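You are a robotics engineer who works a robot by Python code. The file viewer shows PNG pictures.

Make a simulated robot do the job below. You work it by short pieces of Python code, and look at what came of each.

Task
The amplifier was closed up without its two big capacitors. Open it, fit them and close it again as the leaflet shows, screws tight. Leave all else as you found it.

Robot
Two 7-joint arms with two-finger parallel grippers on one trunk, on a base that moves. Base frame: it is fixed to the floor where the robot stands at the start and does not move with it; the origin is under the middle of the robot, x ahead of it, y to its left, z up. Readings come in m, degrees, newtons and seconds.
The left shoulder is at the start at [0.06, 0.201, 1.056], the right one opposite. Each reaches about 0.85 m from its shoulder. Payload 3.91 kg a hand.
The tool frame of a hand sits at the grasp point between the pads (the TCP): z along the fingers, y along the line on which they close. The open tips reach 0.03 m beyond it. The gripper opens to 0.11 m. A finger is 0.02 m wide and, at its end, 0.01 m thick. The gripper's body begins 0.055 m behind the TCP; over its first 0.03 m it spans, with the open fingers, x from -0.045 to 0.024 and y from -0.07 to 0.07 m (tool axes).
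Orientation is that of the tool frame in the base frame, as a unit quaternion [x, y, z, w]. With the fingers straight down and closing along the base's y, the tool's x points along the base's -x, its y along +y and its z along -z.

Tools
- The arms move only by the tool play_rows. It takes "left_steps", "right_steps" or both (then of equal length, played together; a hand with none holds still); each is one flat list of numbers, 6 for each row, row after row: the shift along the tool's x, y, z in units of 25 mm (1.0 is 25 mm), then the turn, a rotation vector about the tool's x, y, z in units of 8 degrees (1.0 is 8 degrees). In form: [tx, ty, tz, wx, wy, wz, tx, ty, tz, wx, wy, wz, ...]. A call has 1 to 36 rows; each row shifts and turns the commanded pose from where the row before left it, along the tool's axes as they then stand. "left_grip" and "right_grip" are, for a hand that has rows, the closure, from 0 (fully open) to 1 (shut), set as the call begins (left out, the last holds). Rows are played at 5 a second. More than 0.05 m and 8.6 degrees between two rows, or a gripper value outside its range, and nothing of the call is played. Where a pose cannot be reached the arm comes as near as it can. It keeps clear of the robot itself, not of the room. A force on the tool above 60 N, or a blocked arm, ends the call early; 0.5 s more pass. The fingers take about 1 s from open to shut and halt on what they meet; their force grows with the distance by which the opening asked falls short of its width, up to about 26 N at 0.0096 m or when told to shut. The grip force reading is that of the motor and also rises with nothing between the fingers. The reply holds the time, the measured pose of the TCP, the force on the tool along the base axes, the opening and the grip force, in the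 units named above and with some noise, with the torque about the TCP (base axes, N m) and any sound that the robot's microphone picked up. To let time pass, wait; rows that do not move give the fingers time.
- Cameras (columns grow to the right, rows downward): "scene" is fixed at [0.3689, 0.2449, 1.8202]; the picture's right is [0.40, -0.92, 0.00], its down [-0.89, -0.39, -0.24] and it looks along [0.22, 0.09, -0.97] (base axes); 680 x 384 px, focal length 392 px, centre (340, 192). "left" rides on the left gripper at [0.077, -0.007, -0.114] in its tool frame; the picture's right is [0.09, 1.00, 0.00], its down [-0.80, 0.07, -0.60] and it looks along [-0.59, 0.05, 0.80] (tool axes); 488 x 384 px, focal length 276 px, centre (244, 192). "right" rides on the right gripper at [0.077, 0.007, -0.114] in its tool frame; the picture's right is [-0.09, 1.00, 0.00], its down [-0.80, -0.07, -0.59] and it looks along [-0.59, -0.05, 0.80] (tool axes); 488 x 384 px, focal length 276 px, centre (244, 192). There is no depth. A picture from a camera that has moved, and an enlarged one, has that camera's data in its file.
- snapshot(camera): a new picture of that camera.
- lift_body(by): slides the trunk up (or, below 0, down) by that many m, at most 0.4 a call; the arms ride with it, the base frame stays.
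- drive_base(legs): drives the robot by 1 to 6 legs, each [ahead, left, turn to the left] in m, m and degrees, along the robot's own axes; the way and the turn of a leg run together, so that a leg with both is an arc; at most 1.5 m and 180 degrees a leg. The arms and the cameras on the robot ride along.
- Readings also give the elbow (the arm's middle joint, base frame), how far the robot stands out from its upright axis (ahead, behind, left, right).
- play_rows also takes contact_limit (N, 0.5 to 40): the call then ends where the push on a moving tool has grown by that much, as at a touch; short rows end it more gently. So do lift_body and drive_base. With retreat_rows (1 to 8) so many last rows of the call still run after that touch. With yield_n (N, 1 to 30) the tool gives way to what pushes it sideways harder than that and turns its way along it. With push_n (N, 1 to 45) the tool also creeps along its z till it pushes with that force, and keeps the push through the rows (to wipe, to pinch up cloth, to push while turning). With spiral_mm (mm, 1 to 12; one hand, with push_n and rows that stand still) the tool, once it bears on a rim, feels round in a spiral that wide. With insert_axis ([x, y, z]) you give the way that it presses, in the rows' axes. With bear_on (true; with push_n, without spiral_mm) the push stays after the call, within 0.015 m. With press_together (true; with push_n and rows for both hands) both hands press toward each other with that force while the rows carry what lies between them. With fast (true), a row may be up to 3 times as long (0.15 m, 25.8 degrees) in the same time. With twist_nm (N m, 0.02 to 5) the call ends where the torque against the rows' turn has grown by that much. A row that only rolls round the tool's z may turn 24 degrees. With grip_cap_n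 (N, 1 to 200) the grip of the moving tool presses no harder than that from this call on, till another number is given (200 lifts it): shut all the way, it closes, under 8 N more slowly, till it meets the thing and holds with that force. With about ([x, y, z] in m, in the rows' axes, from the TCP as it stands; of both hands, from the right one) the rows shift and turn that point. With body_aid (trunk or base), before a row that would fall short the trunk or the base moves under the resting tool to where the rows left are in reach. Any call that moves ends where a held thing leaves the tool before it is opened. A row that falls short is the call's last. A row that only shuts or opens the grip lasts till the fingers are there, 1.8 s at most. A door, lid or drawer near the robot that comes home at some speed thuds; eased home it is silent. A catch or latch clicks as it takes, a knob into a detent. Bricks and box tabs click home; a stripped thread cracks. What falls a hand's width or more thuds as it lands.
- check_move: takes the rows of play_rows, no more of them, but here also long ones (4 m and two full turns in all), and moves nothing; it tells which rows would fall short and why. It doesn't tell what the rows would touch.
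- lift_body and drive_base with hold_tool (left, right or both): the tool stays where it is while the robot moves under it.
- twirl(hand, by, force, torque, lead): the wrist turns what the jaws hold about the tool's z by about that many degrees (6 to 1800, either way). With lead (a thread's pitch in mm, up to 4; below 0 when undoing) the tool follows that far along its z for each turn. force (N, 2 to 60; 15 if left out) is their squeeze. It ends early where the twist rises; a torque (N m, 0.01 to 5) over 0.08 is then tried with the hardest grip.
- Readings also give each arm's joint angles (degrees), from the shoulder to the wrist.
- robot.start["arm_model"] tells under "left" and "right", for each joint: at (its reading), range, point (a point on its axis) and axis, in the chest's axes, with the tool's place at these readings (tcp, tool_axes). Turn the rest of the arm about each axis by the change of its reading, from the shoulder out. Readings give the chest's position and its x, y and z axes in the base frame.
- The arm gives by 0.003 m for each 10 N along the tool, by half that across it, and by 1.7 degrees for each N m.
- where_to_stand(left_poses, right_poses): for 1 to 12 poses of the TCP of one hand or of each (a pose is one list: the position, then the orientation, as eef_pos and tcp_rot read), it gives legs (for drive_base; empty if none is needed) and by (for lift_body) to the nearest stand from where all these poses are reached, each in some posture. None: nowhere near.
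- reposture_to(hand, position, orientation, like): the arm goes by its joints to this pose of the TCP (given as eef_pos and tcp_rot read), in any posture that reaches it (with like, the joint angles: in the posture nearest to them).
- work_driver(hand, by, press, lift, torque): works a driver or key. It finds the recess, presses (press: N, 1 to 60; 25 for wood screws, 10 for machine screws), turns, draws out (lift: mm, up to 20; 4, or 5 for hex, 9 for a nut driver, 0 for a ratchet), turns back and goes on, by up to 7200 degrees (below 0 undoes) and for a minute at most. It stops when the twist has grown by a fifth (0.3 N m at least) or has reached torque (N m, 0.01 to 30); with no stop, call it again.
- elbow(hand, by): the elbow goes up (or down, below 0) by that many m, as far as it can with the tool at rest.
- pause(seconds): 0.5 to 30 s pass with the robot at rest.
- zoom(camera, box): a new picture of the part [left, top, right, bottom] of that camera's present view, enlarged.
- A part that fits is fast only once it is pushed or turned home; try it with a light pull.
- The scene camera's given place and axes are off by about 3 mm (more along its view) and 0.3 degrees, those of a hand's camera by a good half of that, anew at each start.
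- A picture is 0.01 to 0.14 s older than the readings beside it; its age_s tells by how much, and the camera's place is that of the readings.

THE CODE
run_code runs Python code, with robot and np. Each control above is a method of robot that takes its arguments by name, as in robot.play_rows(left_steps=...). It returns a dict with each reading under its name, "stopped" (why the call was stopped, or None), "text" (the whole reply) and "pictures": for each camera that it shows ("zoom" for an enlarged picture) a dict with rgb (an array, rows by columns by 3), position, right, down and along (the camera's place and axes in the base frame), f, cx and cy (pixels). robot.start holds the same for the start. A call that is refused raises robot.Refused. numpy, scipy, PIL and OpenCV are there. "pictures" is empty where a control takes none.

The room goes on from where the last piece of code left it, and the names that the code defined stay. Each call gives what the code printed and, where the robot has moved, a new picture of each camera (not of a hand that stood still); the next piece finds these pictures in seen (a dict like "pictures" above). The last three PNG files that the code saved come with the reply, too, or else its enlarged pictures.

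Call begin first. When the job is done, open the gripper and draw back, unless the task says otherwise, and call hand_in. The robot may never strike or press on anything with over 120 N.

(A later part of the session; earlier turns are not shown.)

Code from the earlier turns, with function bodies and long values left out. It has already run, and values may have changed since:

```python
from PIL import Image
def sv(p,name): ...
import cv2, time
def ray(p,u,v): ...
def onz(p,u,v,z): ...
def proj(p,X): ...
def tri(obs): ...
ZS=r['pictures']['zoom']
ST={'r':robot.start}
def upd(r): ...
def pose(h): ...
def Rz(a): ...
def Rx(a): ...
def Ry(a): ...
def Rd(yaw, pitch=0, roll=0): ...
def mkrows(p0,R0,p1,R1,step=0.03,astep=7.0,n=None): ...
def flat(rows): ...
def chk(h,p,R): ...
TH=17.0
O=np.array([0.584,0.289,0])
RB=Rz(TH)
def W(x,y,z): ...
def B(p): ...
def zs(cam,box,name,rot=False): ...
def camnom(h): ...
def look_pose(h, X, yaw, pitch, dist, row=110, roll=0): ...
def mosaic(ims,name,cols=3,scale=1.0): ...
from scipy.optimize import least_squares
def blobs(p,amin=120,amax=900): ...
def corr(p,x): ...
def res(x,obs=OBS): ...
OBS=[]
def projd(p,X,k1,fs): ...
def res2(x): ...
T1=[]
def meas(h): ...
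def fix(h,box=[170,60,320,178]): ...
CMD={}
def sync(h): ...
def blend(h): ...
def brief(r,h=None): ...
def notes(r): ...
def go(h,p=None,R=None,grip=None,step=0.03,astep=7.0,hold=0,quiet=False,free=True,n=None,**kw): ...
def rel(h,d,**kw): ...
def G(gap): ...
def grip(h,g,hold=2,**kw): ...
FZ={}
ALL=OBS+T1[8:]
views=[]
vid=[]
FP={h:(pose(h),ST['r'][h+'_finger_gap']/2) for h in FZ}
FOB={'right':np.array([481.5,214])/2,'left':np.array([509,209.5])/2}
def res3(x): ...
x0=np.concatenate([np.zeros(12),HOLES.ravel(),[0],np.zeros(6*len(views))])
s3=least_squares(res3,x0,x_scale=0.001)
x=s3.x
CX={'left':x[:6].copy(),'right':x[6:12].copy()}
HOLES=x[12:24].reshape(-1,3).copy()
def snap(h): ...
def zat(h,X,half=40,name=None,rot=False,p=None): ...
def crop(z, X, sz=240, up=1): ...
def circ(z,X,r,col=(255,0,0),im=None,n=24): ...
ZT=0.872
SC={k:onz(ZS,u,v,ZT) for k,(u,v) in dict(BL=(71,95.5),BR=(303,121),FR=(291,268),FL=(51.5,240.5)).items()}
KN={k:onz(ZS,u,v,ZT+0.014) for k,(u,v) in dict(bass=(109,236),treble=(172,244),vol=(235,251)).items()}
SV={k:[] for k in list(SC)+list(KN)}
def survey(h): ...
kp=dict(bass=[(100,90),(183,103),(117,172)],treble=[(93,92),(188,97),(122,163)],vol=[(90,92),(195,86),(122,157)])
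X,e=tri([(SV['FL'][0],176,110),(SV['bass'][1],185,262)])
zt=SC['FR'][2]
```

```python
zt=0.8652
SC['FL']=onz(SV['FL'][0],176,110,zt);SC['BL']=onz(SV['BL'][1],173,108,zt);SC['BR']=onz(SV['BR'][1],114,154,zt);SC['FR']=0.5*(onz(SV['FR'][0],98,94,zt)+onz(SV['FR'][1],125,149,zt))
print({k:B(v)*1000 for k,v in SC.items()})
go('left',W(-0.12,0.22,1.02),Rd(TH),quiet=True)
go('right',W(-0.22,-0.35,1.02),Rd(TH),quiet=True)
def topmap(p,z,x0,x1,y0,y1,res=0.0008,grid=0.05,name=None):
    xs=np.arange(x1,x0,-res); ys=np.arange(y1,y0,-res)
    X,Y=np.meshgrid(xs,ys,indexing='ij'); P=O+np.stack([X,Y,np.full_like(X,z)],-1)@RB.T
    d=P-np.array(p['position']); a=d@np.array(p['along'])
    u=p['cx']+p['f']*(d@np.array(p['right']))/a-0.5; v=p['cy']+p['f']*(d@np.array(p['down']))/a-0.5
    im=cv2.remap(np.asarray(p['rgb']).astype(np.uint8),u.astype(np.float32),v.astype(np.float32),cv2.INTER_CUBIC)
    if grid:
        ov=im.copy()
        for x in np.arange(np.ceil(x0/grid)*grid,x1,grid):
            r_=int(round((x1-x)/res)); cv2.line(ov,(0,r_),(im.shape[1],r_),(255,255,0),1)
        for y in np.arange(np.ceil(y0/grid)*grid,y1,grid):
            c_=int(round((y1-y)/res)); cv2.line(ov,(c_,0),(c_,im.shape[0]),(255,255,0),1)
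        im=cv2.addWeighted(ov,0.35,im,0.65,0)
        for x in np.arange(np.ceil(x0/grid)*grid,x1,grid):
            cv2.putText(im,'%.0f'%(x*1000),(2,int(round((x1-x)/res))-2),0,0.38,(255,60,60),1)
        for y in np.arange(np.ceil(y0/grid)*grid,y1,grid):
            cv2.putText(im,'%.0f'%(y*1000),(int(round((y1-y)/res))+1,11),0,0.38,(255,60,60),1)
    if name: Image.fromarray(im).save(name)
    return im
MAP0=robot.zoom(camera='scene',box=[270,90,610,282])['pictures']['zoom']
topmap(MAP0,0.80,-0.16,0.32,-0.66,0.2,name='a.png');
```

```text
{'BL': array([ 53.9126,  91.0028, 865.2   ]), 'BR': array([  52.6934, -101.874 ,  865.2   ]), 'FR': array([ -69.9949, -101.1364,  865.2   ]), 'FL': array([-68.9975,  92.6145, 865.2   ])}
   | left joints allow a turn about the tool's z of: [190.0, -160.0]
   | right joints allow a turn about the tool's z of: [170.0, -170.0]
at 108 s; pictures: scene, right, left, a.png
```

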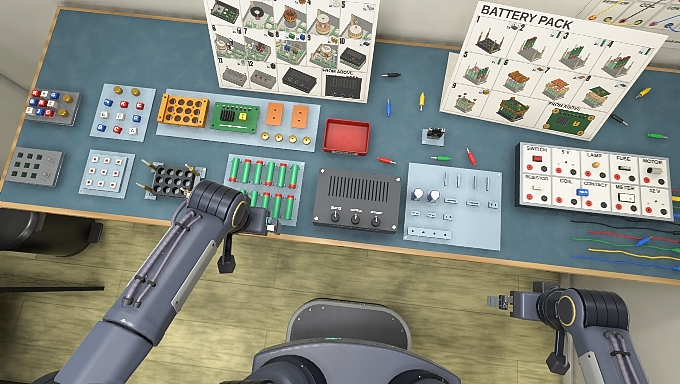

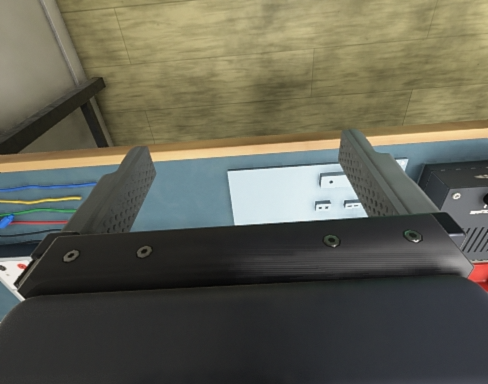

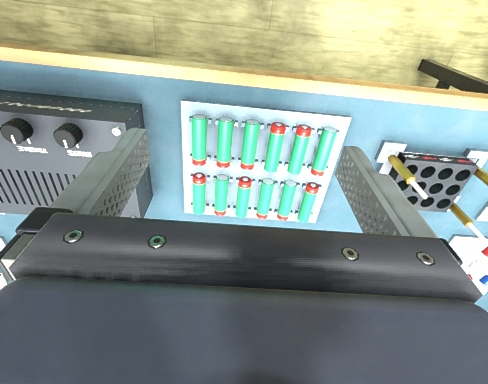

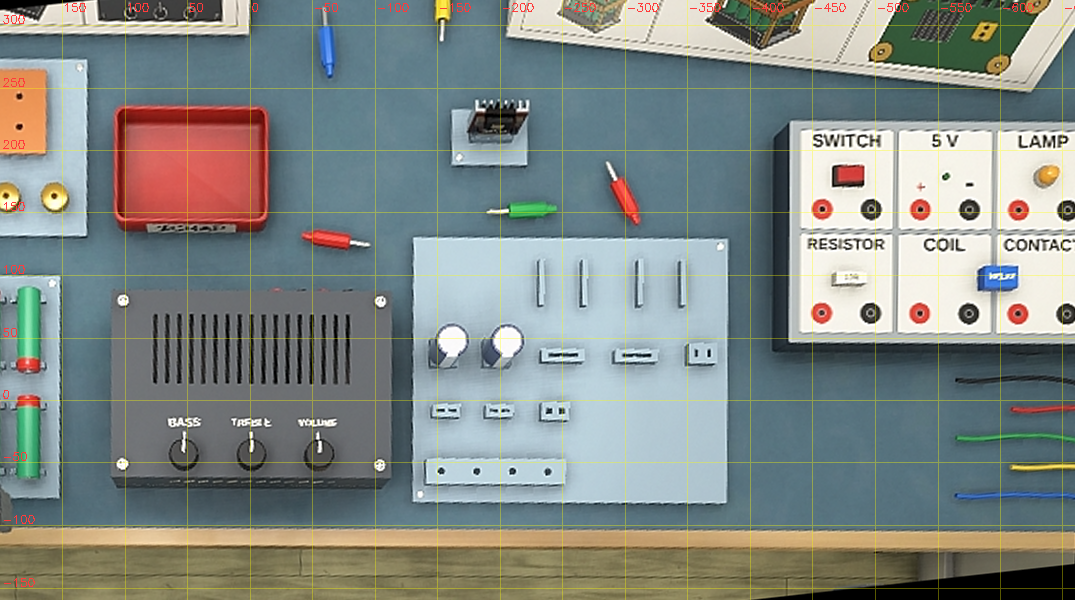

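```python
go('right',W(-0.02,-0.08,0.95),Rd(TH),grip=1,hold=3)
go('left',W(-0.03,0.17,0.93),Rd(TH-90,20),quiet=True)
go('right',W(-0.02,-0.08,0.90),hold=2)
r=go('right',W(-0.02,-0.08,0.885),step=0.001,contact_limit=3,free=False)
r=upd(robot.pause(seconds=1)); brief(r,'right')
zat('left',W(-0.02,-0.08,0.865),41,'a.png',True);
```

```text
right B [-20.6 -79.1 950. ] z [ 0.002  0.002 -1.   ] yaw -0.1 F [ 0.2 -0.5  0.3] T [-0.01 -0.03  0.03] gap 0.0 gf 20.5 t 111.3 
   | left_mean force: [-0.08, -0.17, -0.05]
   | right_mean force: [0.26, 0.47, -0.32]
   | right joints allow a turn about the tool's z of: [190.0, -230.0]
   | left joints allow a turn about the tool's z of: [120.0, -310.0]
right B [-19.6 -81.8 899.4] z [ 0.002  0.002 -1.   ] yaw -0.1 F [-0.4  0.4  0. ] T [-0.02  0.01  0.03] gap 0.0 gf 20.5 t 116.1 
   | left_mean force: [0.21, 0.25, 0.15]
   | right_mean force: [0.43, 0.64, -0.66]
   | right joints allow a turn about the tool's z of: [190.0, -230.0]
right B [-19.8 -80.6 895.1] z [ 0.002  0.002 -1.   ] yaw -0.1 F [-0.3  0.4 -0.6] T [-0.01 -0.03  0.  ] gap 0.0 gf 20.9 t 118.0 STOP stopped in row 7 (right hand): the force on the tool changed by as much as was asked; the commanded pose now lies on the row's line, as far along as the tool got
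   | right joints allow a turn about the tool's z of: [190.0, -230.0]
   | stopped in row 7 (right hand): the force on the tool changed by as much as was asked; the commanded pose now lies on the row's line, as far along as the tool got
right B [-19.7 -80.7 895.3] z [ 0.002  0.002 -1.   ] yaw -0.1 F [ 0.1 -0.3  0. ] T [0.   0.01 0.03] gap 0.0 gf 20.4 t 119.0
at 119 s; pictures: scene, right, left, a.png
```

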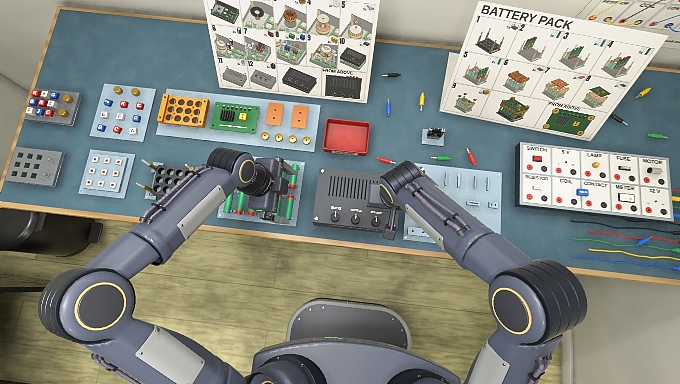

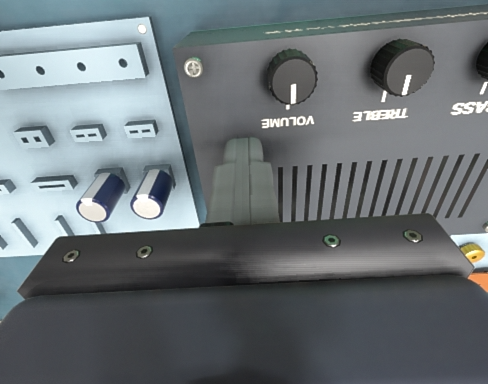

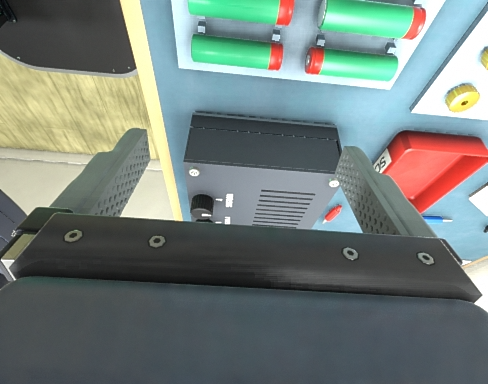

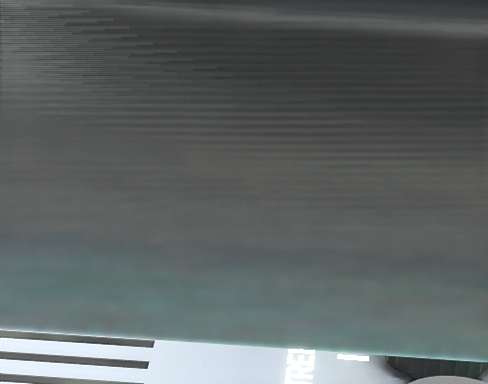

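```python
_notes=notes
def notes(r):
    keys=tuple(k+':' for k in r.keys() if k in robot.start)+('left_mean','right_mean','left joints allow','right joints allow','stopped in')
    for l in r['text'].split('\n'):
        if not l.startswith(keys): print('   |',l)
def mf(r,h): 
    return RB.T@np.array(r.get(h+'_mean force',r[h+'_force']))
for i in range(8):
    r=rel('right',(0,0,-0.0005),hold=5,free=False,quiet=True); f=mf(r,'right')
    print(np.round(B(CMD['right'][0])*1000,1),np.round(B(pose('right')[0])*1000,1),f)
    if f[2]>4: break
r=rel('right',(0,0,0.03))
```

```text
[-19.8 -80.6 894.6] [-19.8 -80.2 895. ] [ 0.0021 -0.3353  0.75  ]
[-19.8 -80.6 894.1] [-19.8 -80.2 895. ] [-0.1124 -0.4362  1.13  ]
[-19.8 -80.6 893.6] [-19.8 -80.2 895. ] [-0.3222  0.109   4.12  ]
right B [-19.3 -80.6 923.1] z [ 0.002  0.002 -1.   ] yaw -0.1 F [-0.7  0.4  0.2] T [ 0.03 -0.01  0.01] gap 0.0 gf 21.0 t 123.7
at 124 s; pictures: scene, right
```

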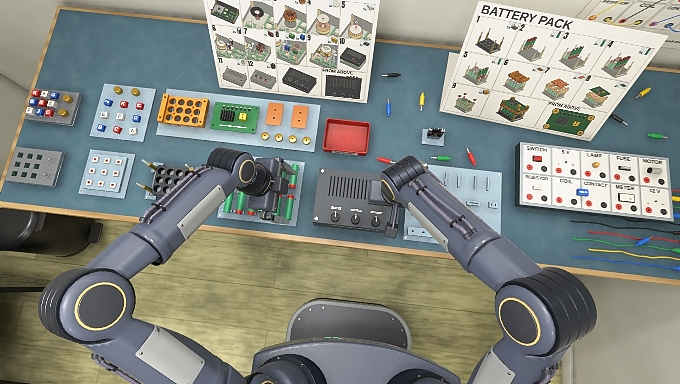

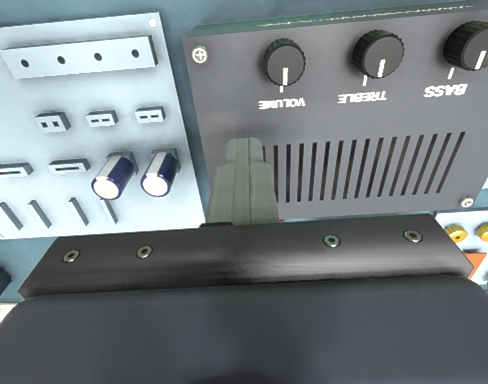

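```python
go('left',W(-0.05,0.13,0.925),Rd(TH-90,45),hold=2)
k=B(KN['vol'])
go('right',W(k[0],k[1],0.93),Rd(TH),grip=G(0.036),hold=4)
zat('right',KN['vol'],50,'a.png')
zat('left',KN['vol'],50,'b.png',True);
```

```text
left B [-48.7 129.7 925.3] z [ 0.005 -0.713 -0.701] yaw -89.8 F [-0.5  0.6  0.4] T [-0.04 -0.01  0.01] gap 0.1101 gf 0.1 t 125.0 
right B [-63.8 -56.3 929.6] z [ 0.002 -0.    -1.   ] yaw -0.1 F [0.5 0.9 0.3] T [ 0.01 -0.    0.04] gap 0.0364 gf 0.1 t 126.3
at 126 s; pictures: scene, right, left, a.png, b.png
```

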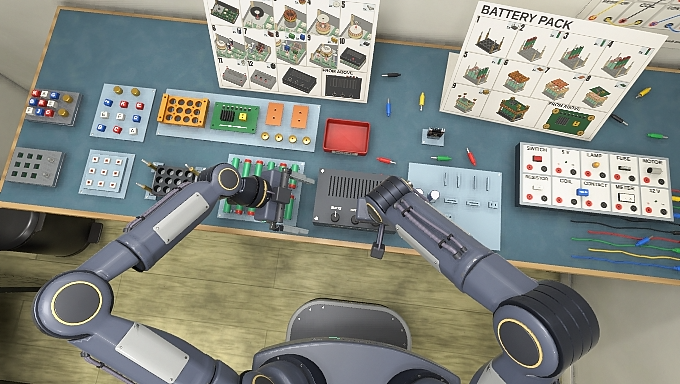

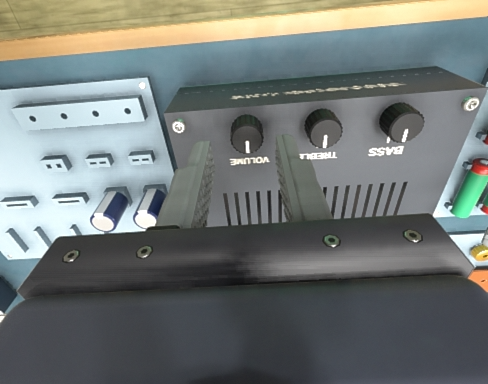

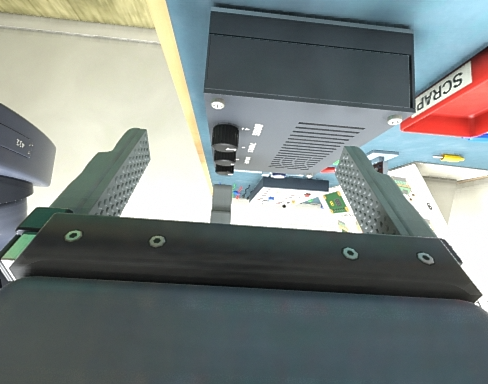

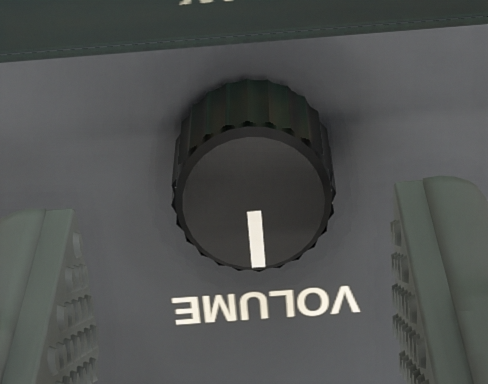

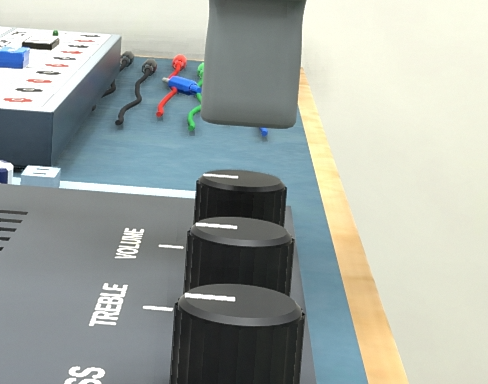

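```python
go('right',W(k[0],k[1],0.899),step=0.01,hold=2)
KG={}
r=grip('right',1,hold=4); print(mf(r,'right'))
KG['vol']=(CMD['right'][0].copy(),CMD['right'][1].copy())
z1=zat('left',KN['vol'],60,'a.png',True)
for i in range(6):
    r=rel('right',(0,0,0.001),hold=3,free=False,quiet=True); f=mf(r,'right')
    print(np.round(B(CMD['right'][0])*1000,1),np.round(B(pose('right')[0])*1000,1),f,r['right_finger_gap'])
    if f[2]<-15: break
z1=zat('left',KN['vol'],60,'b.png',True)
```

```text
right B [-64.1 -55.2 899.4] z [ 0.002 -0.002 -1.   ] yaw 0.0 F [0.1 0.1 0.8] T [-0.02 -0.01  0.01] gap 0.0364 gf 0.1 t 127.6 
right B [-63.  -55.7 900.5] z [ 0.  0. -1.] yaw 0.0 F [-0.3  3.4 -0.4] T [ 0.06 -0.01  0.  ] gap 0.0211 gf 26.0 t 129.4 
[-0.0504  1.8872  0.09  ]
[-64.  -55.  900.1] [-63.  -55.7 900.5] [-0.0244  1.7329  0.07  ] 0.0211
[-64.  -55.  901.1] [-63.  -55.7 900.5] [-0.0223  3.4158 -2.05  ] 0.0211
   | heard: pop
[-64.  -55.  902.1] [-64.3 -56.1 903.1] [ 0.0549  2.6079 -0.83  ] 0.0211
[-64.  -55.  903.1] [-64.4 -55.9 903.3] [ 0.0056  1.7969 -0.51  ] 0.0211
[-64.  -55.  904.1] [-63.5 -54.8 905.7] [ 0.1771  1.2634 -0.86  ] 0.0211
[-64.  -55.  905.1] [-63.4 -54.9 906. ] [-0.2886  1.0398 -0.32  ] 0.0211
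at 136 s; pictures: scene, right, a.png, b.png
```

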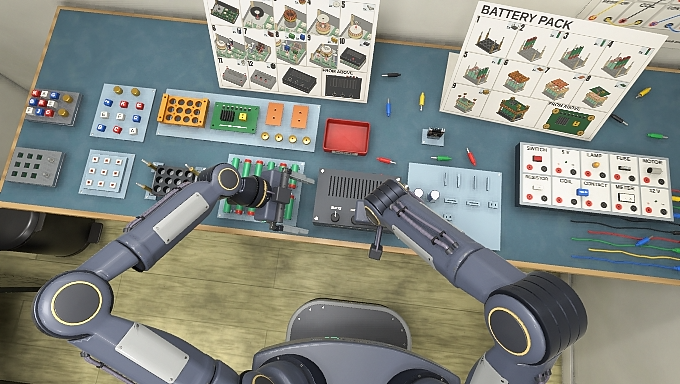

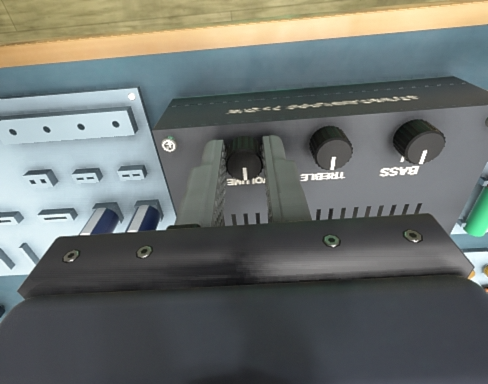

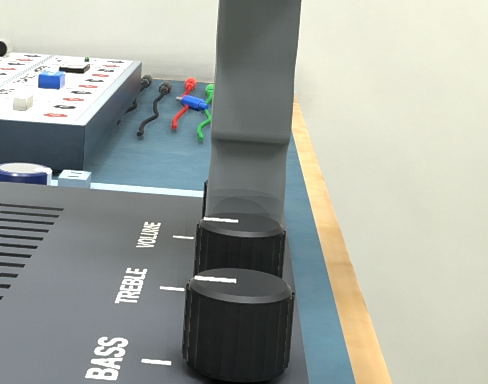

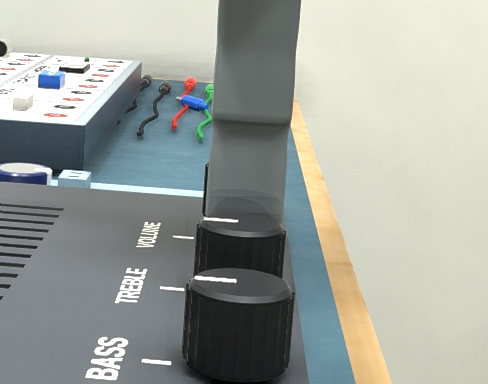

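```python
rel('right',(0,0.0003,0.012),step=0.003,free=False)
rel('right',(0,0,0.02),step=0.01,hold=2)
KH={}
KH['vol']=robot.zoom(camera='right',box=[203,120,285,185])['pictures']['zoom']; sv(KH['vol'],'a.png')
zat('left',W(k[0],k[1],0.89),45,'b.png',True);
```

```text
right B [-63.6 -53.9 918.4] z [-0.002 -0.002 -1.   ] yaw 0.0 F [-0.4  0.1  0.3] T [0.02 0.02 0.02] gap 0.0211 gf 25.5 t 137.1 
right B [-62.8 -55.2 938. ] z [-0.    -0.002 -1.   ] yaw 0.0 F [-0.8 -0.7 -0.1] T [-0.02  0.05  0.  ] gap 0.0211 gf 25.5 t 138.0
at 138 s; pictures: scene, right, a.png, b.png
```

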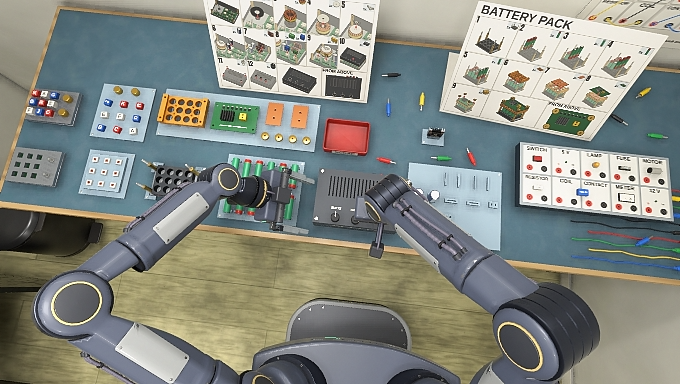

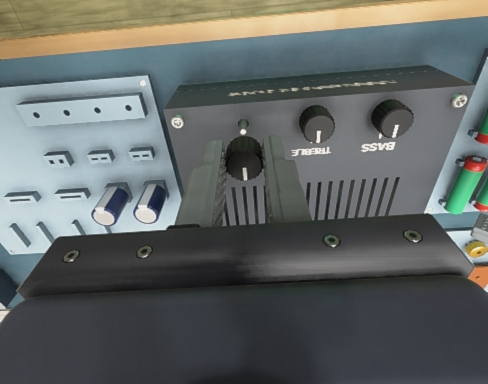

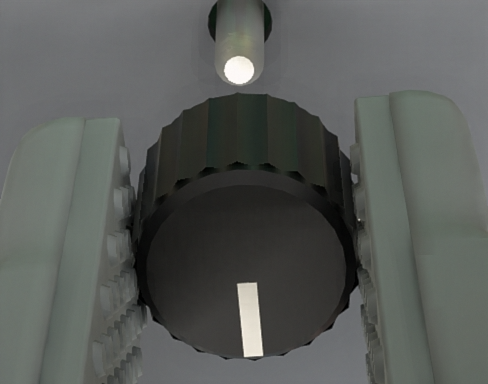

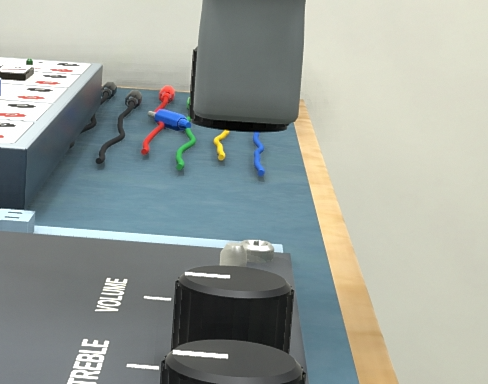

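```python
KP={}
def setdown(h,zstart,zmin,lim=3,step=0.002):
    p=CMD[h][0].copy(); R=CMD[h][1].copy(); n=CMD[h][2]
    go(h,[p[0],p[1],zstart],quiet=True,hold=1)
    p=CMD[h][0].copy(); R=CMD[h][1].copy(); n=CMD[h][2]
    r=go(h,[p[0],p[1],zmin],step=step,contact_limit=lim,free=False)
    if r['stopped']: CMD[h]=[np.array([p[0],p[1],pose(h)[0][2]]),R,max(2,min(n,3))]
    return r
go('right',W(0.092,-0.172,0.94),quiet=True)
r=setdown('right',0.848,0.825)
```

```text
right B [  92.  -172.   840.9] z [-0.002 -0.002 -1.   ] yaw 0.0 F [-0.8 -0.1 -0.4] T [-0.   -0.01 -0.01] gap 0.0211 gf 26.0 t 143.4 STOP stopped in row 8 (right hand): the force on the tool changed by as much as was asked; the commanded pose now lies on the row's line, as far along as the tool got
at 143 s; pictures: scene, right
```

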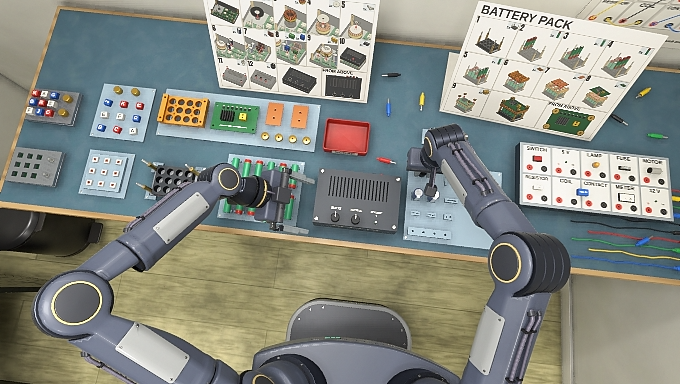

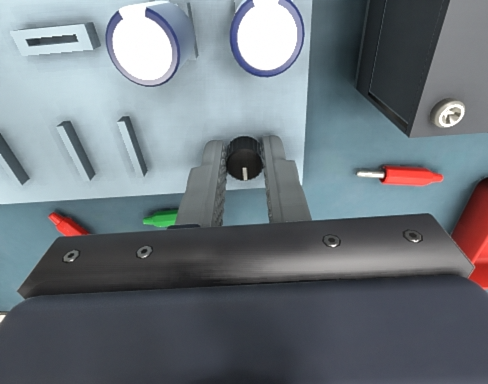

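```python
def confirm(h,thr=1.0,nmax=6,dz=0.0005):
    for i in range(nmax):
        r=rel(h,(0,0,-dz),hold=4,free=False,quiet=True); f=mf(r,h)
        if f[2]>thr: break
    print('confirm',i,np.round(B(CMD[h][0])*1000,1),np.round(B(pose(h)[0])*1000,1),f); return f[2]>thr
if confirm('right'):
    KP['vol']=(CMD['right'][0].copy(),CMD['right'][1].copy())
    grip('right',G(0.034),hold=3)
    rel('right',(0,0,0.03),step=0.01,quiet=True)
    zat('right',W(0.092,-0.172,0.82),45,'a.png')
    rel('right',(0,0,0.07),quiet=True)
    k=B(KN['treble'])+np.array([0.001,0.0003,0])
    go('right',W(k[0],k[1],0.94),Rd(TH),quiet=True)
    go('right',W(k[0],k[1],0.899),step=0.01,hold=2)
    zat('left',KN['treble'],60,'b.png',True)
```

```text
confirm 0 [  92.1 -172.3  840.4] [  92.1 -172.4  840.8] [-0.2215  0.5069  1.31  ]
right B [  92.3 -172.4  837.9] z [-0.002 -0.002 -1.   ] yaw 0.0 F [-0.4  0.2 -1.2] T [-0.02 -0.02 -0.03] gap 0.0342 gf 0.1 t 145.8 
right B [-63.4  -4.3 897.6] z [-0.005 -0.003 -1.   ] yaw 0.0 F [-0.1 -0.5  0. ] T [-0.01  0.01 -0.01] gap 0.0342 gf 0.0 t 151.6
at 152 s; pictures: scene, right, a.png, b.png
```

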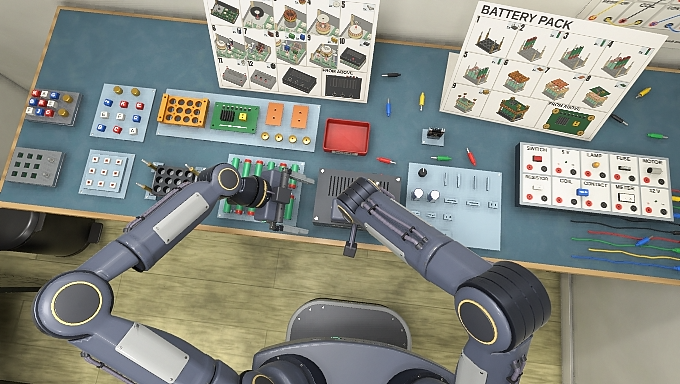

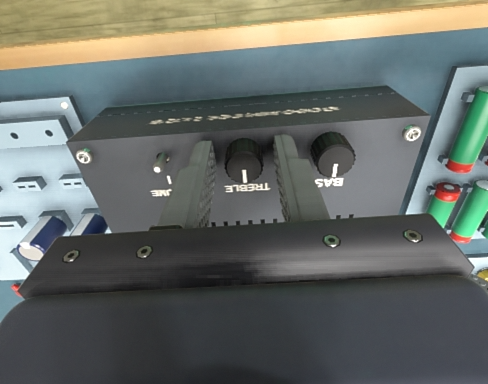

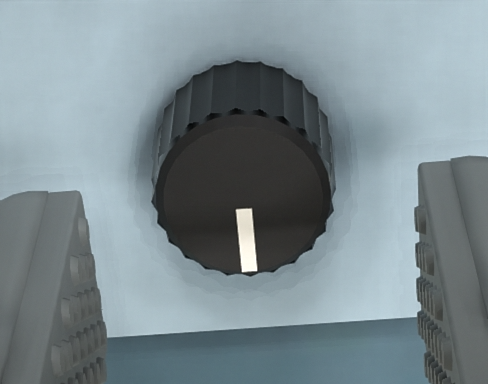

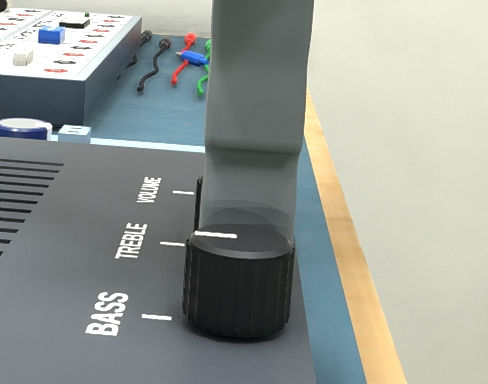

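```python
def pullknob(name):
    r=grip('right',1,hold=3); print(mf(r,'right'))
    KG[name]=(CMD['right'][0].copy(),CMD['right'][1].copy(),pose('right')[0])
    r=rel('right',(0,0,0.012),step=0.002,free=False)
    rel('right',(0,0,0.028),step=0.01,hold=2)
    KH[name]=robot.zoom(camera='right',box=[203,120,285,185])['pictures']['zoom']
    return ST['r']['right_finger_gap']
def parkknob(name,x,y):
    go('right',W(x,y,0.94),quiet=True)
    r=setdown('right',0.846,0.825)
    if confirm('right'):
        KP[name]=(CMD['right'][0].copy(),CMD['right'][1].copy(),pose('right')[0])
        grip('right',G(0.034),hold=3)
        rel('right',(0,0,0.03),step=0.01,quiet=True)
        z=zat('right',W(x,y,0.82),45)
        rel('right',(0,0,0.07),quiet=True); return z
g=pullknob('treble')
if 0.018<g<0.023:
    z=parkknob('treble',0.175,-0.105)
    mosaic([KH['treble'],z],'a.png',2)
    k=B(KN['bass'])+np.array([0.0015,0.0003,0])
    go('right',W(k[0],k[1],0.94),Rd(TH),quiet=True)
    go('right',W(k[0],k[1],0.899),step=0.01,hold=2)
    zat('left',KN['bass'],60,'b.png',True)
```

```text
right B [-62.5  -4.8 897. ] z [-0.005 -0.003 -1.   ] yaw 0.0 F [-0.1 -0.5  1. ] T [0.02 0.   0.03] gap 0.021 gf 26.0 t 153.0 
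[ 0.345  -0.5133 -0.04  ]
right B [-61.6  -4.  910.8] z [-0.005 -0.003 -1.   ] yaw 0.0 F [-0.3  0.3  0.5] T [ 0.01 -0.    0.01] gap 0.021 gf 25.7 t 154.5 
   | heard: pop
right B [-61.1  -5.3 938.2] z [-0.005 -0.003 -1.   ] yaw 0.1 F [-0.7 -0.6 -0.6] T [ 0.02 -0.03  0.01] gap 0.021 gf 25.8 t 155.6 
!! off right [-5.3524  1.447  -0.8   ] [ 0.0516 -0.1865 -0.1093]
   | right hand out of reach, approached as far as the arm can: row 9 (row 9: joint 4 at its end (1 is at the shoulder); short by 0.006 m and 0.0 degrees)
right B [ 168.8 -103.3  831.8] z [ 0.  0. -1.] yaw 0.1 F [-0.6  0.5  0.6] T [ 0.01  0.04 -0.01] gap 0.021 gf 25.8 t 162.5 STOP stopped in row 10 (right hand): the force on the tool changed by as much as was asked; the commanded pose now lies on the row's line, as far along as the tool got
confirm 0 [ 169.7 -102.1  831.3] [ 168.7 -103.1  831.8] [ 0.7165 -1.453   2.11  ]
right B [ 169.6 -103.4  830.6] z [-0.001  0.004 -1.   ] yaw 0.0 F [-0.2 -0.4  0. ] T [ 0.   -0.02 -0.02] gap 0.0344 gf 0.1 t 164.9 
right B [-62.6  48.1 898.4] z [ 0.002 -0.    -1.   ] yaw 0.0 F [ 0.3  0.7 -0.6] T [ 0.03  0.01 -0.02] gap 0.0344 gf 0.1 t 171.9
at 172 s; pictures: scene, right, a.png, b.png
```

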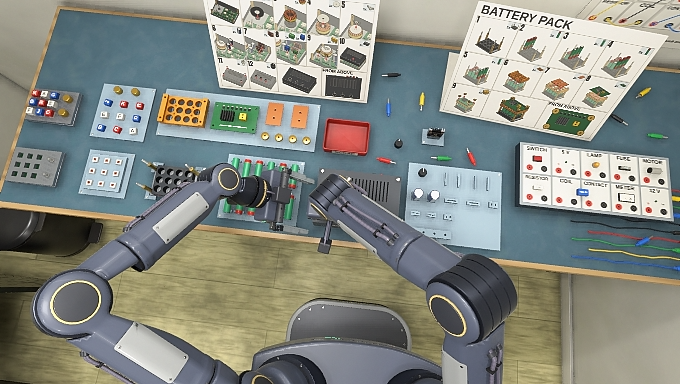

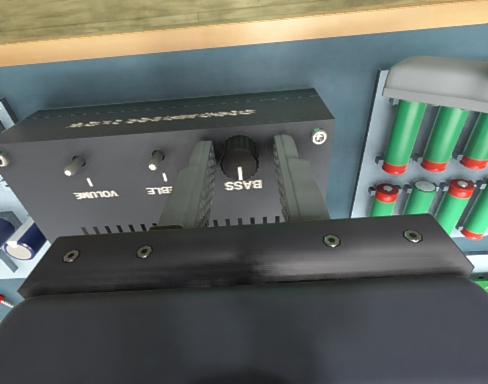

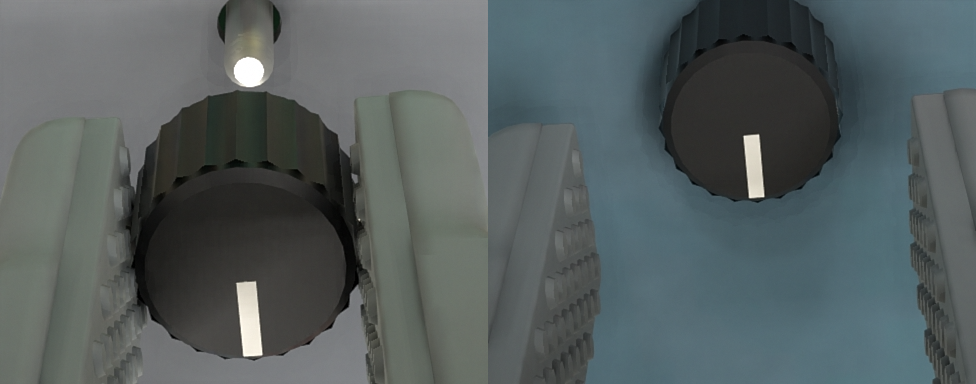

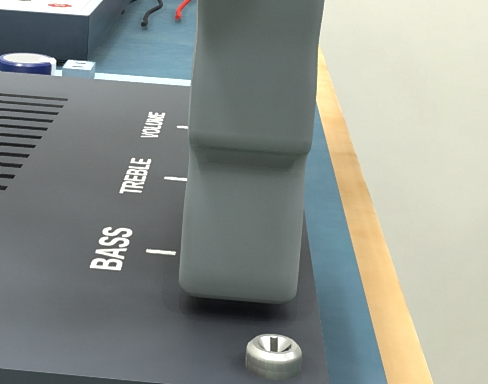

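```python
rel('left',(0,0.03,0),quiet=True)
rel('right',(0,-0.0012,0),hold=2)
g=pullknob('bass')
if 0.018<g<0.023:
    z=parkknob('bass',0.155,-0.150)
    mosaic([KH['bass'],z],'a.png',2)
    s_=B(SC['FR'])
    go('right',W(s_[0],s_[1],0.93),Rd(TH),grip=G(0.02),hold=3)
    zat('right',SC['FR'],41,'b.png')
```

```text
right B [-59.9  46.1 899.1] z [ 0.002 -0.    -1.   ] yaw 0.0 F [ 0.2 -0.5  0.1] T [-0.02 -0.    0.01] gap 0.0344 gf 0.0 t 173.2 
right B [-63.3  45.1 898.7] z [ 0.001 -0.004 -1.   ] yaw 0.0 F [-1.1 -2.8  0.4] T [-0.01  0.01  0.02] gap 0.021 gf 25.5 t 174.6 
[-0.9081 -2.3889  0.15  ]
right B [-63.4  46.8 910.8] z [ 0.002 -0.    -1.   ] yaw 0.0 F [-1.1  0.9 -0.1] T [0.02 0.   0.01] gap 0.021 gf 26.2 t 176.4 
   | heard: pop
right B [-62.6  47.4 938.7] z [ 0.002 -0.    -1.   ] yaw 0.0 F [ 0.5  0.4 -0.2] T [ 0.03  0.04 -0.02] gap 0.021 gf 26.1 t 177.5 
right B [ 155.2 -150.   832.9] z [ 0.002 -0.    -1.   ] yaw 0.0 F [0.6 0.2 0.9] T [ 0.01 -0.   -0.01] gap 0.021 gf 26.0 t 183.7 STOP stopped in row 10 (right hand): the force on the tool changed by as much as was asked; the commanded pose now lies on the row's line, as far along as the tool got
confirm 0 [ 154.8 -150.2  832.4] [ 153.8 -150.   832.9] [ 1.1646 -0.0214  1.52  ]
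right B [ 154.1 -152.   831.2] z [ 0.002 -0.002 -1.   ] yaw 0.0 F [-0.4  0.1  0.9] T [ 0.04 -0.02  0.02] gap 0.0339 gf 0.1 t 186.2 
right B [ -72.5 -102.8  930.3] z [-0.001 -0.004 -1.   ] yaw 0.0 F [-0.2 -0.2  0.7] T [-0.01 -0.01 -0.03] gap 0.0204 gf 0.0 t 190.8
at 191 s; pictures: scene, right, left, a.png, b.png
```

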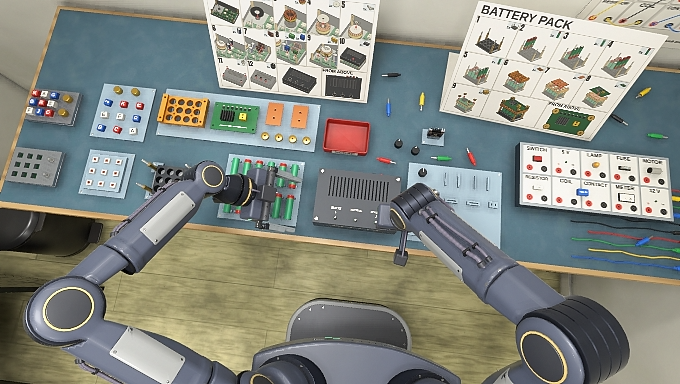

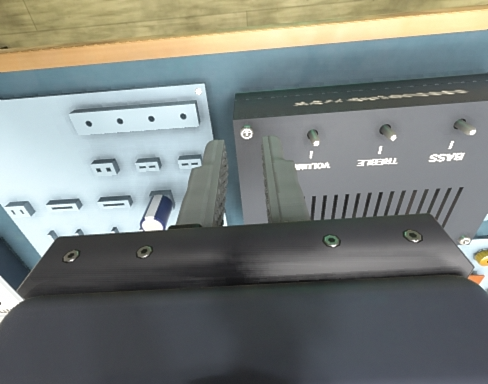

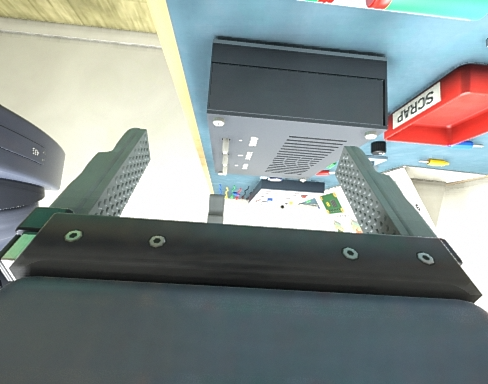

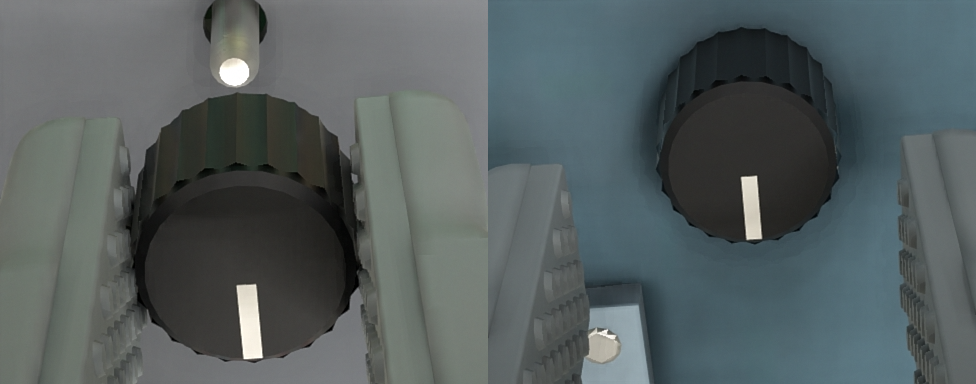

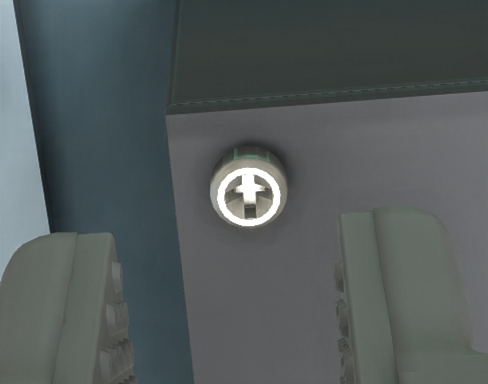

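```python
z=zat('right',SC['FR'],41)
for zz in (0.865,0.868): print(B(onz(z,249,197,zz))*1000)
go('right',W(-0.0700,-0.1015,0.900),step=0.01,hold=2)
r=setdown('right',0.899,0.890,step=0.001)
zat('right',SC['FR'],41,'a.png')
zat('left',SC['FR'],41,'b.png',True);
```

```text
[ -69.1972 -100.7784  865.    ]
[ -70.5694 -100.6744  868.    ]
right B [ -70.5 -102.6  899.9] z [-0.001 -0.004 -1.   ] yaw 0.0 F [ 0.  -0.2 -0.3] T [ 0.02 -0.02 -0.02] gap 0.0204 gf 0.0 t 192.3 
right B [ -71.4 -102.1  895.6] z [-0.001 -0.004 -1.   ] yaw 0.0 F [ 0.7 -0.1  0.4] T [ 0.01 -0.03  0.  ] gap 0.0204 gf 0.1 t 194.7 STOP stopped in row 7 (right hand): the force on the tool changed by as much as was asked; the commanded pose now lies on the row's line, as far along as the tool got
at 195 s; pictures: scene, right, a.png, b.png
```

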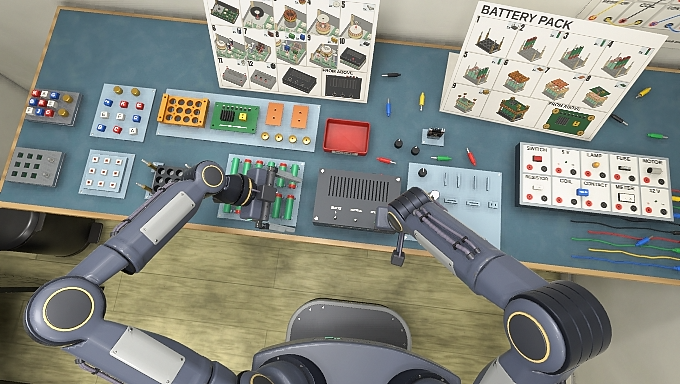

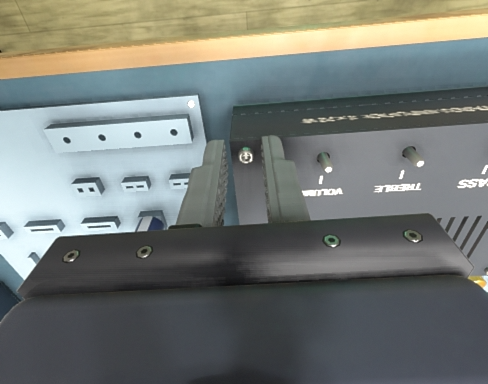

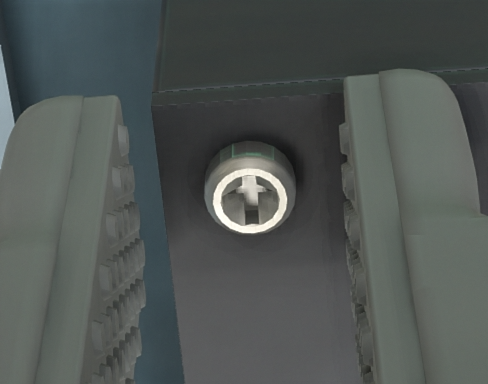

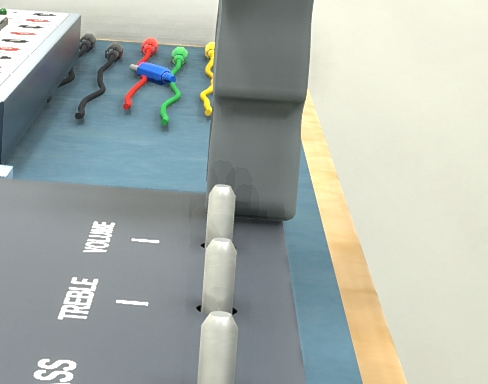

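```python
def intool(h,z,u,v,tz):
    t,R=pose(h); o,d=ray(z,u,v); o=R.T@(o-t); d=R.T@d
    return o+d*(tz-o[2])/d[2]
def tipzoom(h,name=None):
    z=corr(robot.zoom(camera=h,box=[203,120,285,185])['pictures']['zoom'],CX[h])
    if name: sv(z,name)
    return z
z=zat('right',SC['FR'],41); print(intool('right',z,251,202,0.0263)*1000)
rel('right',(0,0.001,0.0003),hold=2,free=False)
r=grip('right',1,hold=4); print(mf(r,'right'))
za=tipzoom('right')
p,R,_=CMD['right']
ims=[za]
for i in range(3):
    r=go('right',p,R@Rz(-10*(i+1)),astep=2.5,hold=3,free=False); ims.append(tipzoom('right'))
mosaic(ims,'a.png',2)
```

```text
[-0.207  1.626 26.3  ]
right B [ -71.1 -100.3  894.9] z [-0.001 -0.004 -1.   ] yaw 0.0 F [-0.7 -0.4  0.5] T [ 0.02 -0.02  0.  ] gap 0.0204 gf 0.0 t 195.3 
right B [ -71.1 -100.5  894.6] z [-0.003 -0.006 -1.   ] yaw 0.0 F [ 0.1 -2.   1.2] T [-0.05 -0.04 -0.01] gap 0.008 gf 25.8 t 196.9 
[ 0.1486 -0.882   0.03  ]
right B [ -71.2 -100.7  894.6] z [-0.    -0.004 -1.   ] yaw 9.8 F [-0.1 -3.8  0.7] T [-0.15 -0.01 -0.02] gap 0.008 gf 26.1 t 198.4 
right B [ -71.5 -100.7  894.6] z [ 0.002 -0.004 -1.   ] yaw 20.2 F [ 2.5 -2.2  0.5] T [-0.04 -0.06  0.01] gap 0.0079 gf 26.4 t 199.9 
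right B [ -70.8 -100.4  895.4] z [ 0.  0. -1.] yaw 29.9 F [-0.  -2.2 -0.1] T [-0.08 -0.05  0.  ] gap 0.0079 gf 25.3 t 201.4
at 201 s; pictures: scene, right, a.png
```

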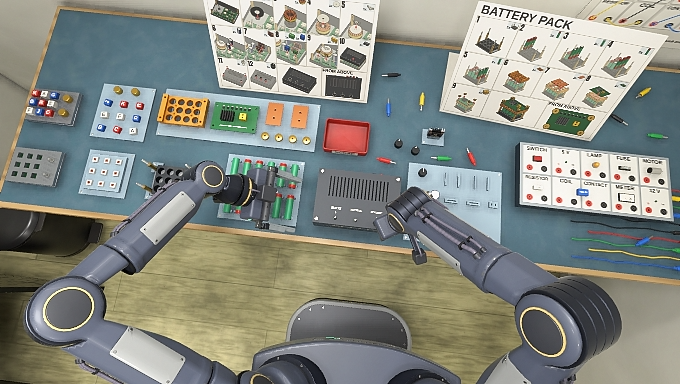

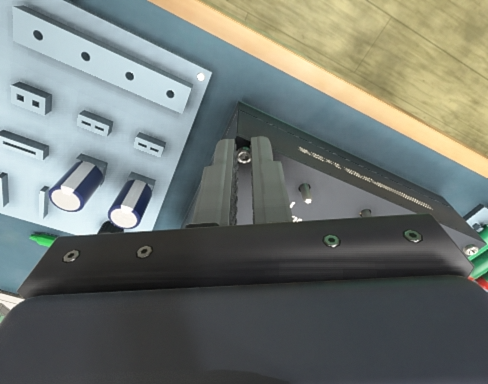

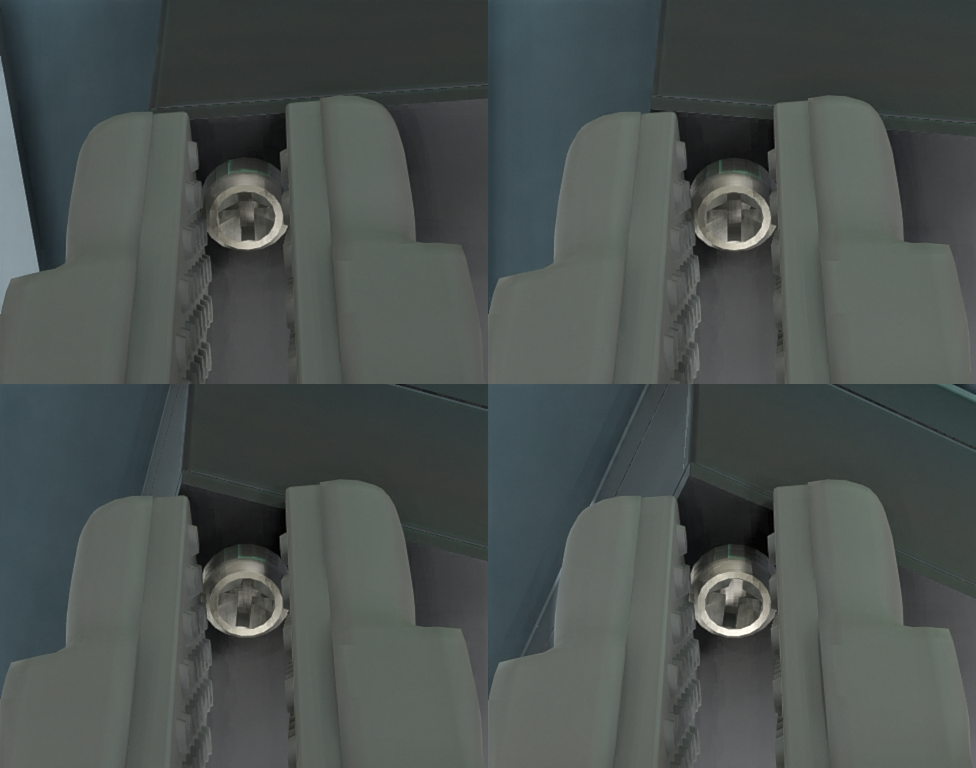

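```python
def mt(h,n=8):
    T=[];F=[]
    for i in range(n):
        r=upd(robot.pause(seconds=0.5)); T.append(r[h+'_ft_torque']); F.append(mf(r,h))
    return RB.T@np.mean(T,0),np.mean(F,0)
def headmap(h,z,tz=0.0263,c=(244,215)):
    t,R=pose(h); X=t+R@intool(h,z,c[0],c[1],tz); b=B(X)
    return topmap(z,X[2],b[0]-0.007,b[0]+0.007,b[1]-0.007,b[1]+0.007,res=0.00006,grid=0)
ims=[headmap('right',tipzoom('right'))]
print('now',mt('right'))
for a in [-20,-10,0,10,20,30,45]:
    r=go('right',p,R@Rz(a),astep=2.5,hold=1,free=False,quiet=True); print(a,mt('right'),r['right_finger_gap']); ims.append(headmap('right',tipzoom('right')))
mosaic(ims,'a.png',4)
X=W(-0.0706,-0.1007,0.868);b=B(X)
Image.fromarray(np.hstack([topmap(q,0.868,b[0]-0.009,b[0]+0.009,b[1]-0.009,b[1]+0.009,res=0.00006,grid=0) for q in [za,SV['FR'][0],z]])).save('b.png')
```

```text
now (array([-0.0664,  0.0138,  0.    ]), array([ 0.3838, -2.3917,  0.0438]))
-20 (array([-0.0967, -0.0214,  0.0075]), array([ 0.5491, -3.8775,  1.5913])) 0.0079
-10 (array([-0.0804, -0.0578,  0.0163]), array([ 1.8029, -2.1407,  1.29  ])) 0.008
0 (array([-0.0604, -0.0652,  0.0075]), array([ 1.9916, -2.3657,  1.5788])) 0.0078
10 (array([-0.0462, -0.0016, -0.02  ]), array([-0.2583, -1.9693,  2.0063])) 0.0077
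20 (array([-0.0528,  0.054 ,  0.0075]), array([-2.0303, -1.8693,  0.015 ])) 0.0078
30 (array([-0.0445, -0.0086, -0.005 ]), array([ 0.4481, -1.8349,  0.095 ])) 0.0077
45 (array([ 0.0322, -0.0059, -0.0025]), array([ 0.0654,  1.163 , -0.0525])) 0.0082
at 242 s; pictures: scene, right, a.png, b.png
```

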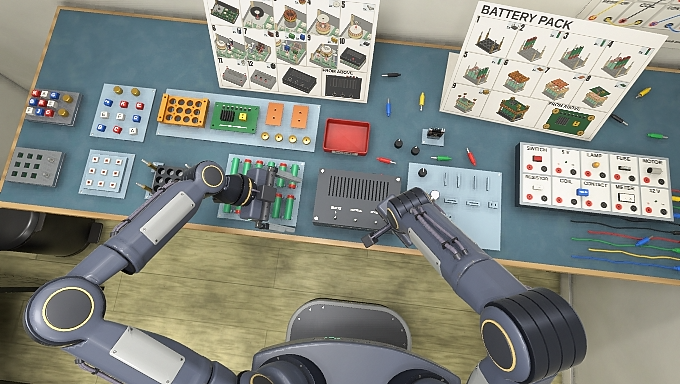

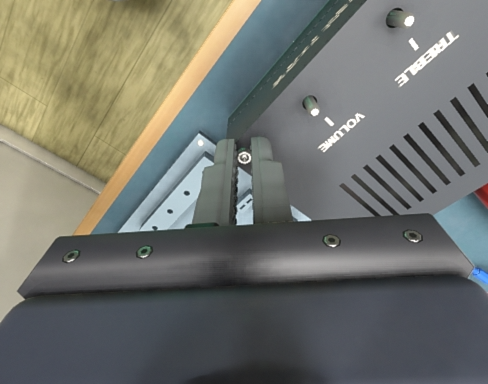

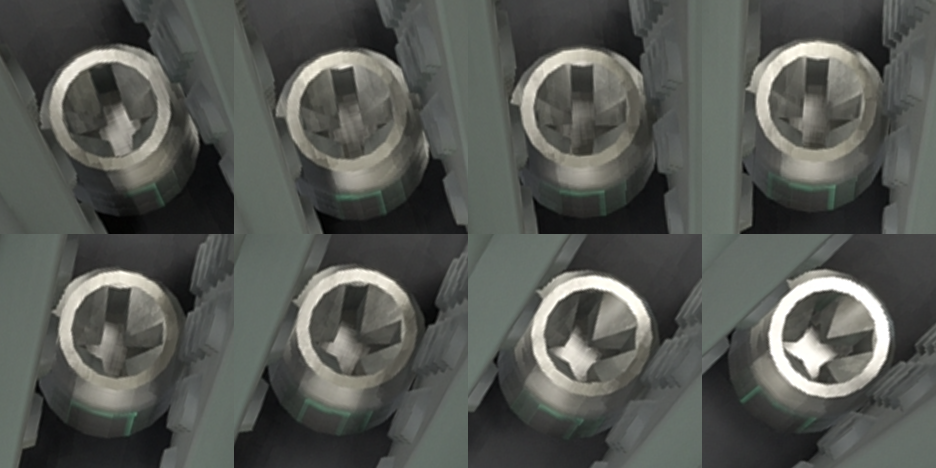

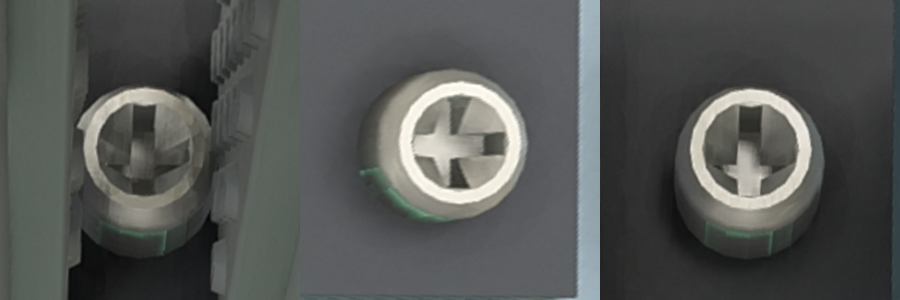

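```python
grip('right',G(0.02),hold=3,quiet=True)
rel('right',(0,0,0.04),step=0.01,quiet=True)
go('right',W(-0.12,-0.28,1.08),Rd(TH),grip=0,quiet=True)
go('left',W(-0.16,0.17,1.08),Rd(TH),quiet=True)
r=go('right',W(-0.15,-0.42,1.15),Rd(TH-70,10),hold=2)
print(B([*r['robot x, y, heading'][:2],0]),r['stands out'],B(r['right_elbow']),r['trunk travel left (down, up)'])
P4=snap('right')
```

```text
right B [-151.1 -421.1 1147.9] z [ 0.063 -0.162 -0.985] yaw -70.1 F [ 0.3  0.3 -0.9] T [0.   0.01 0.02] gap 0.1098 gf 0.1 t 253.1 
[-0.5248 -0.0443  0.    ] [0.44, 0.287, 0.394, 0.417] [-0.4741 -0.3577  1.3724] [-0.503, 0.087]
at 253 s; pictures: scene, right, left
```

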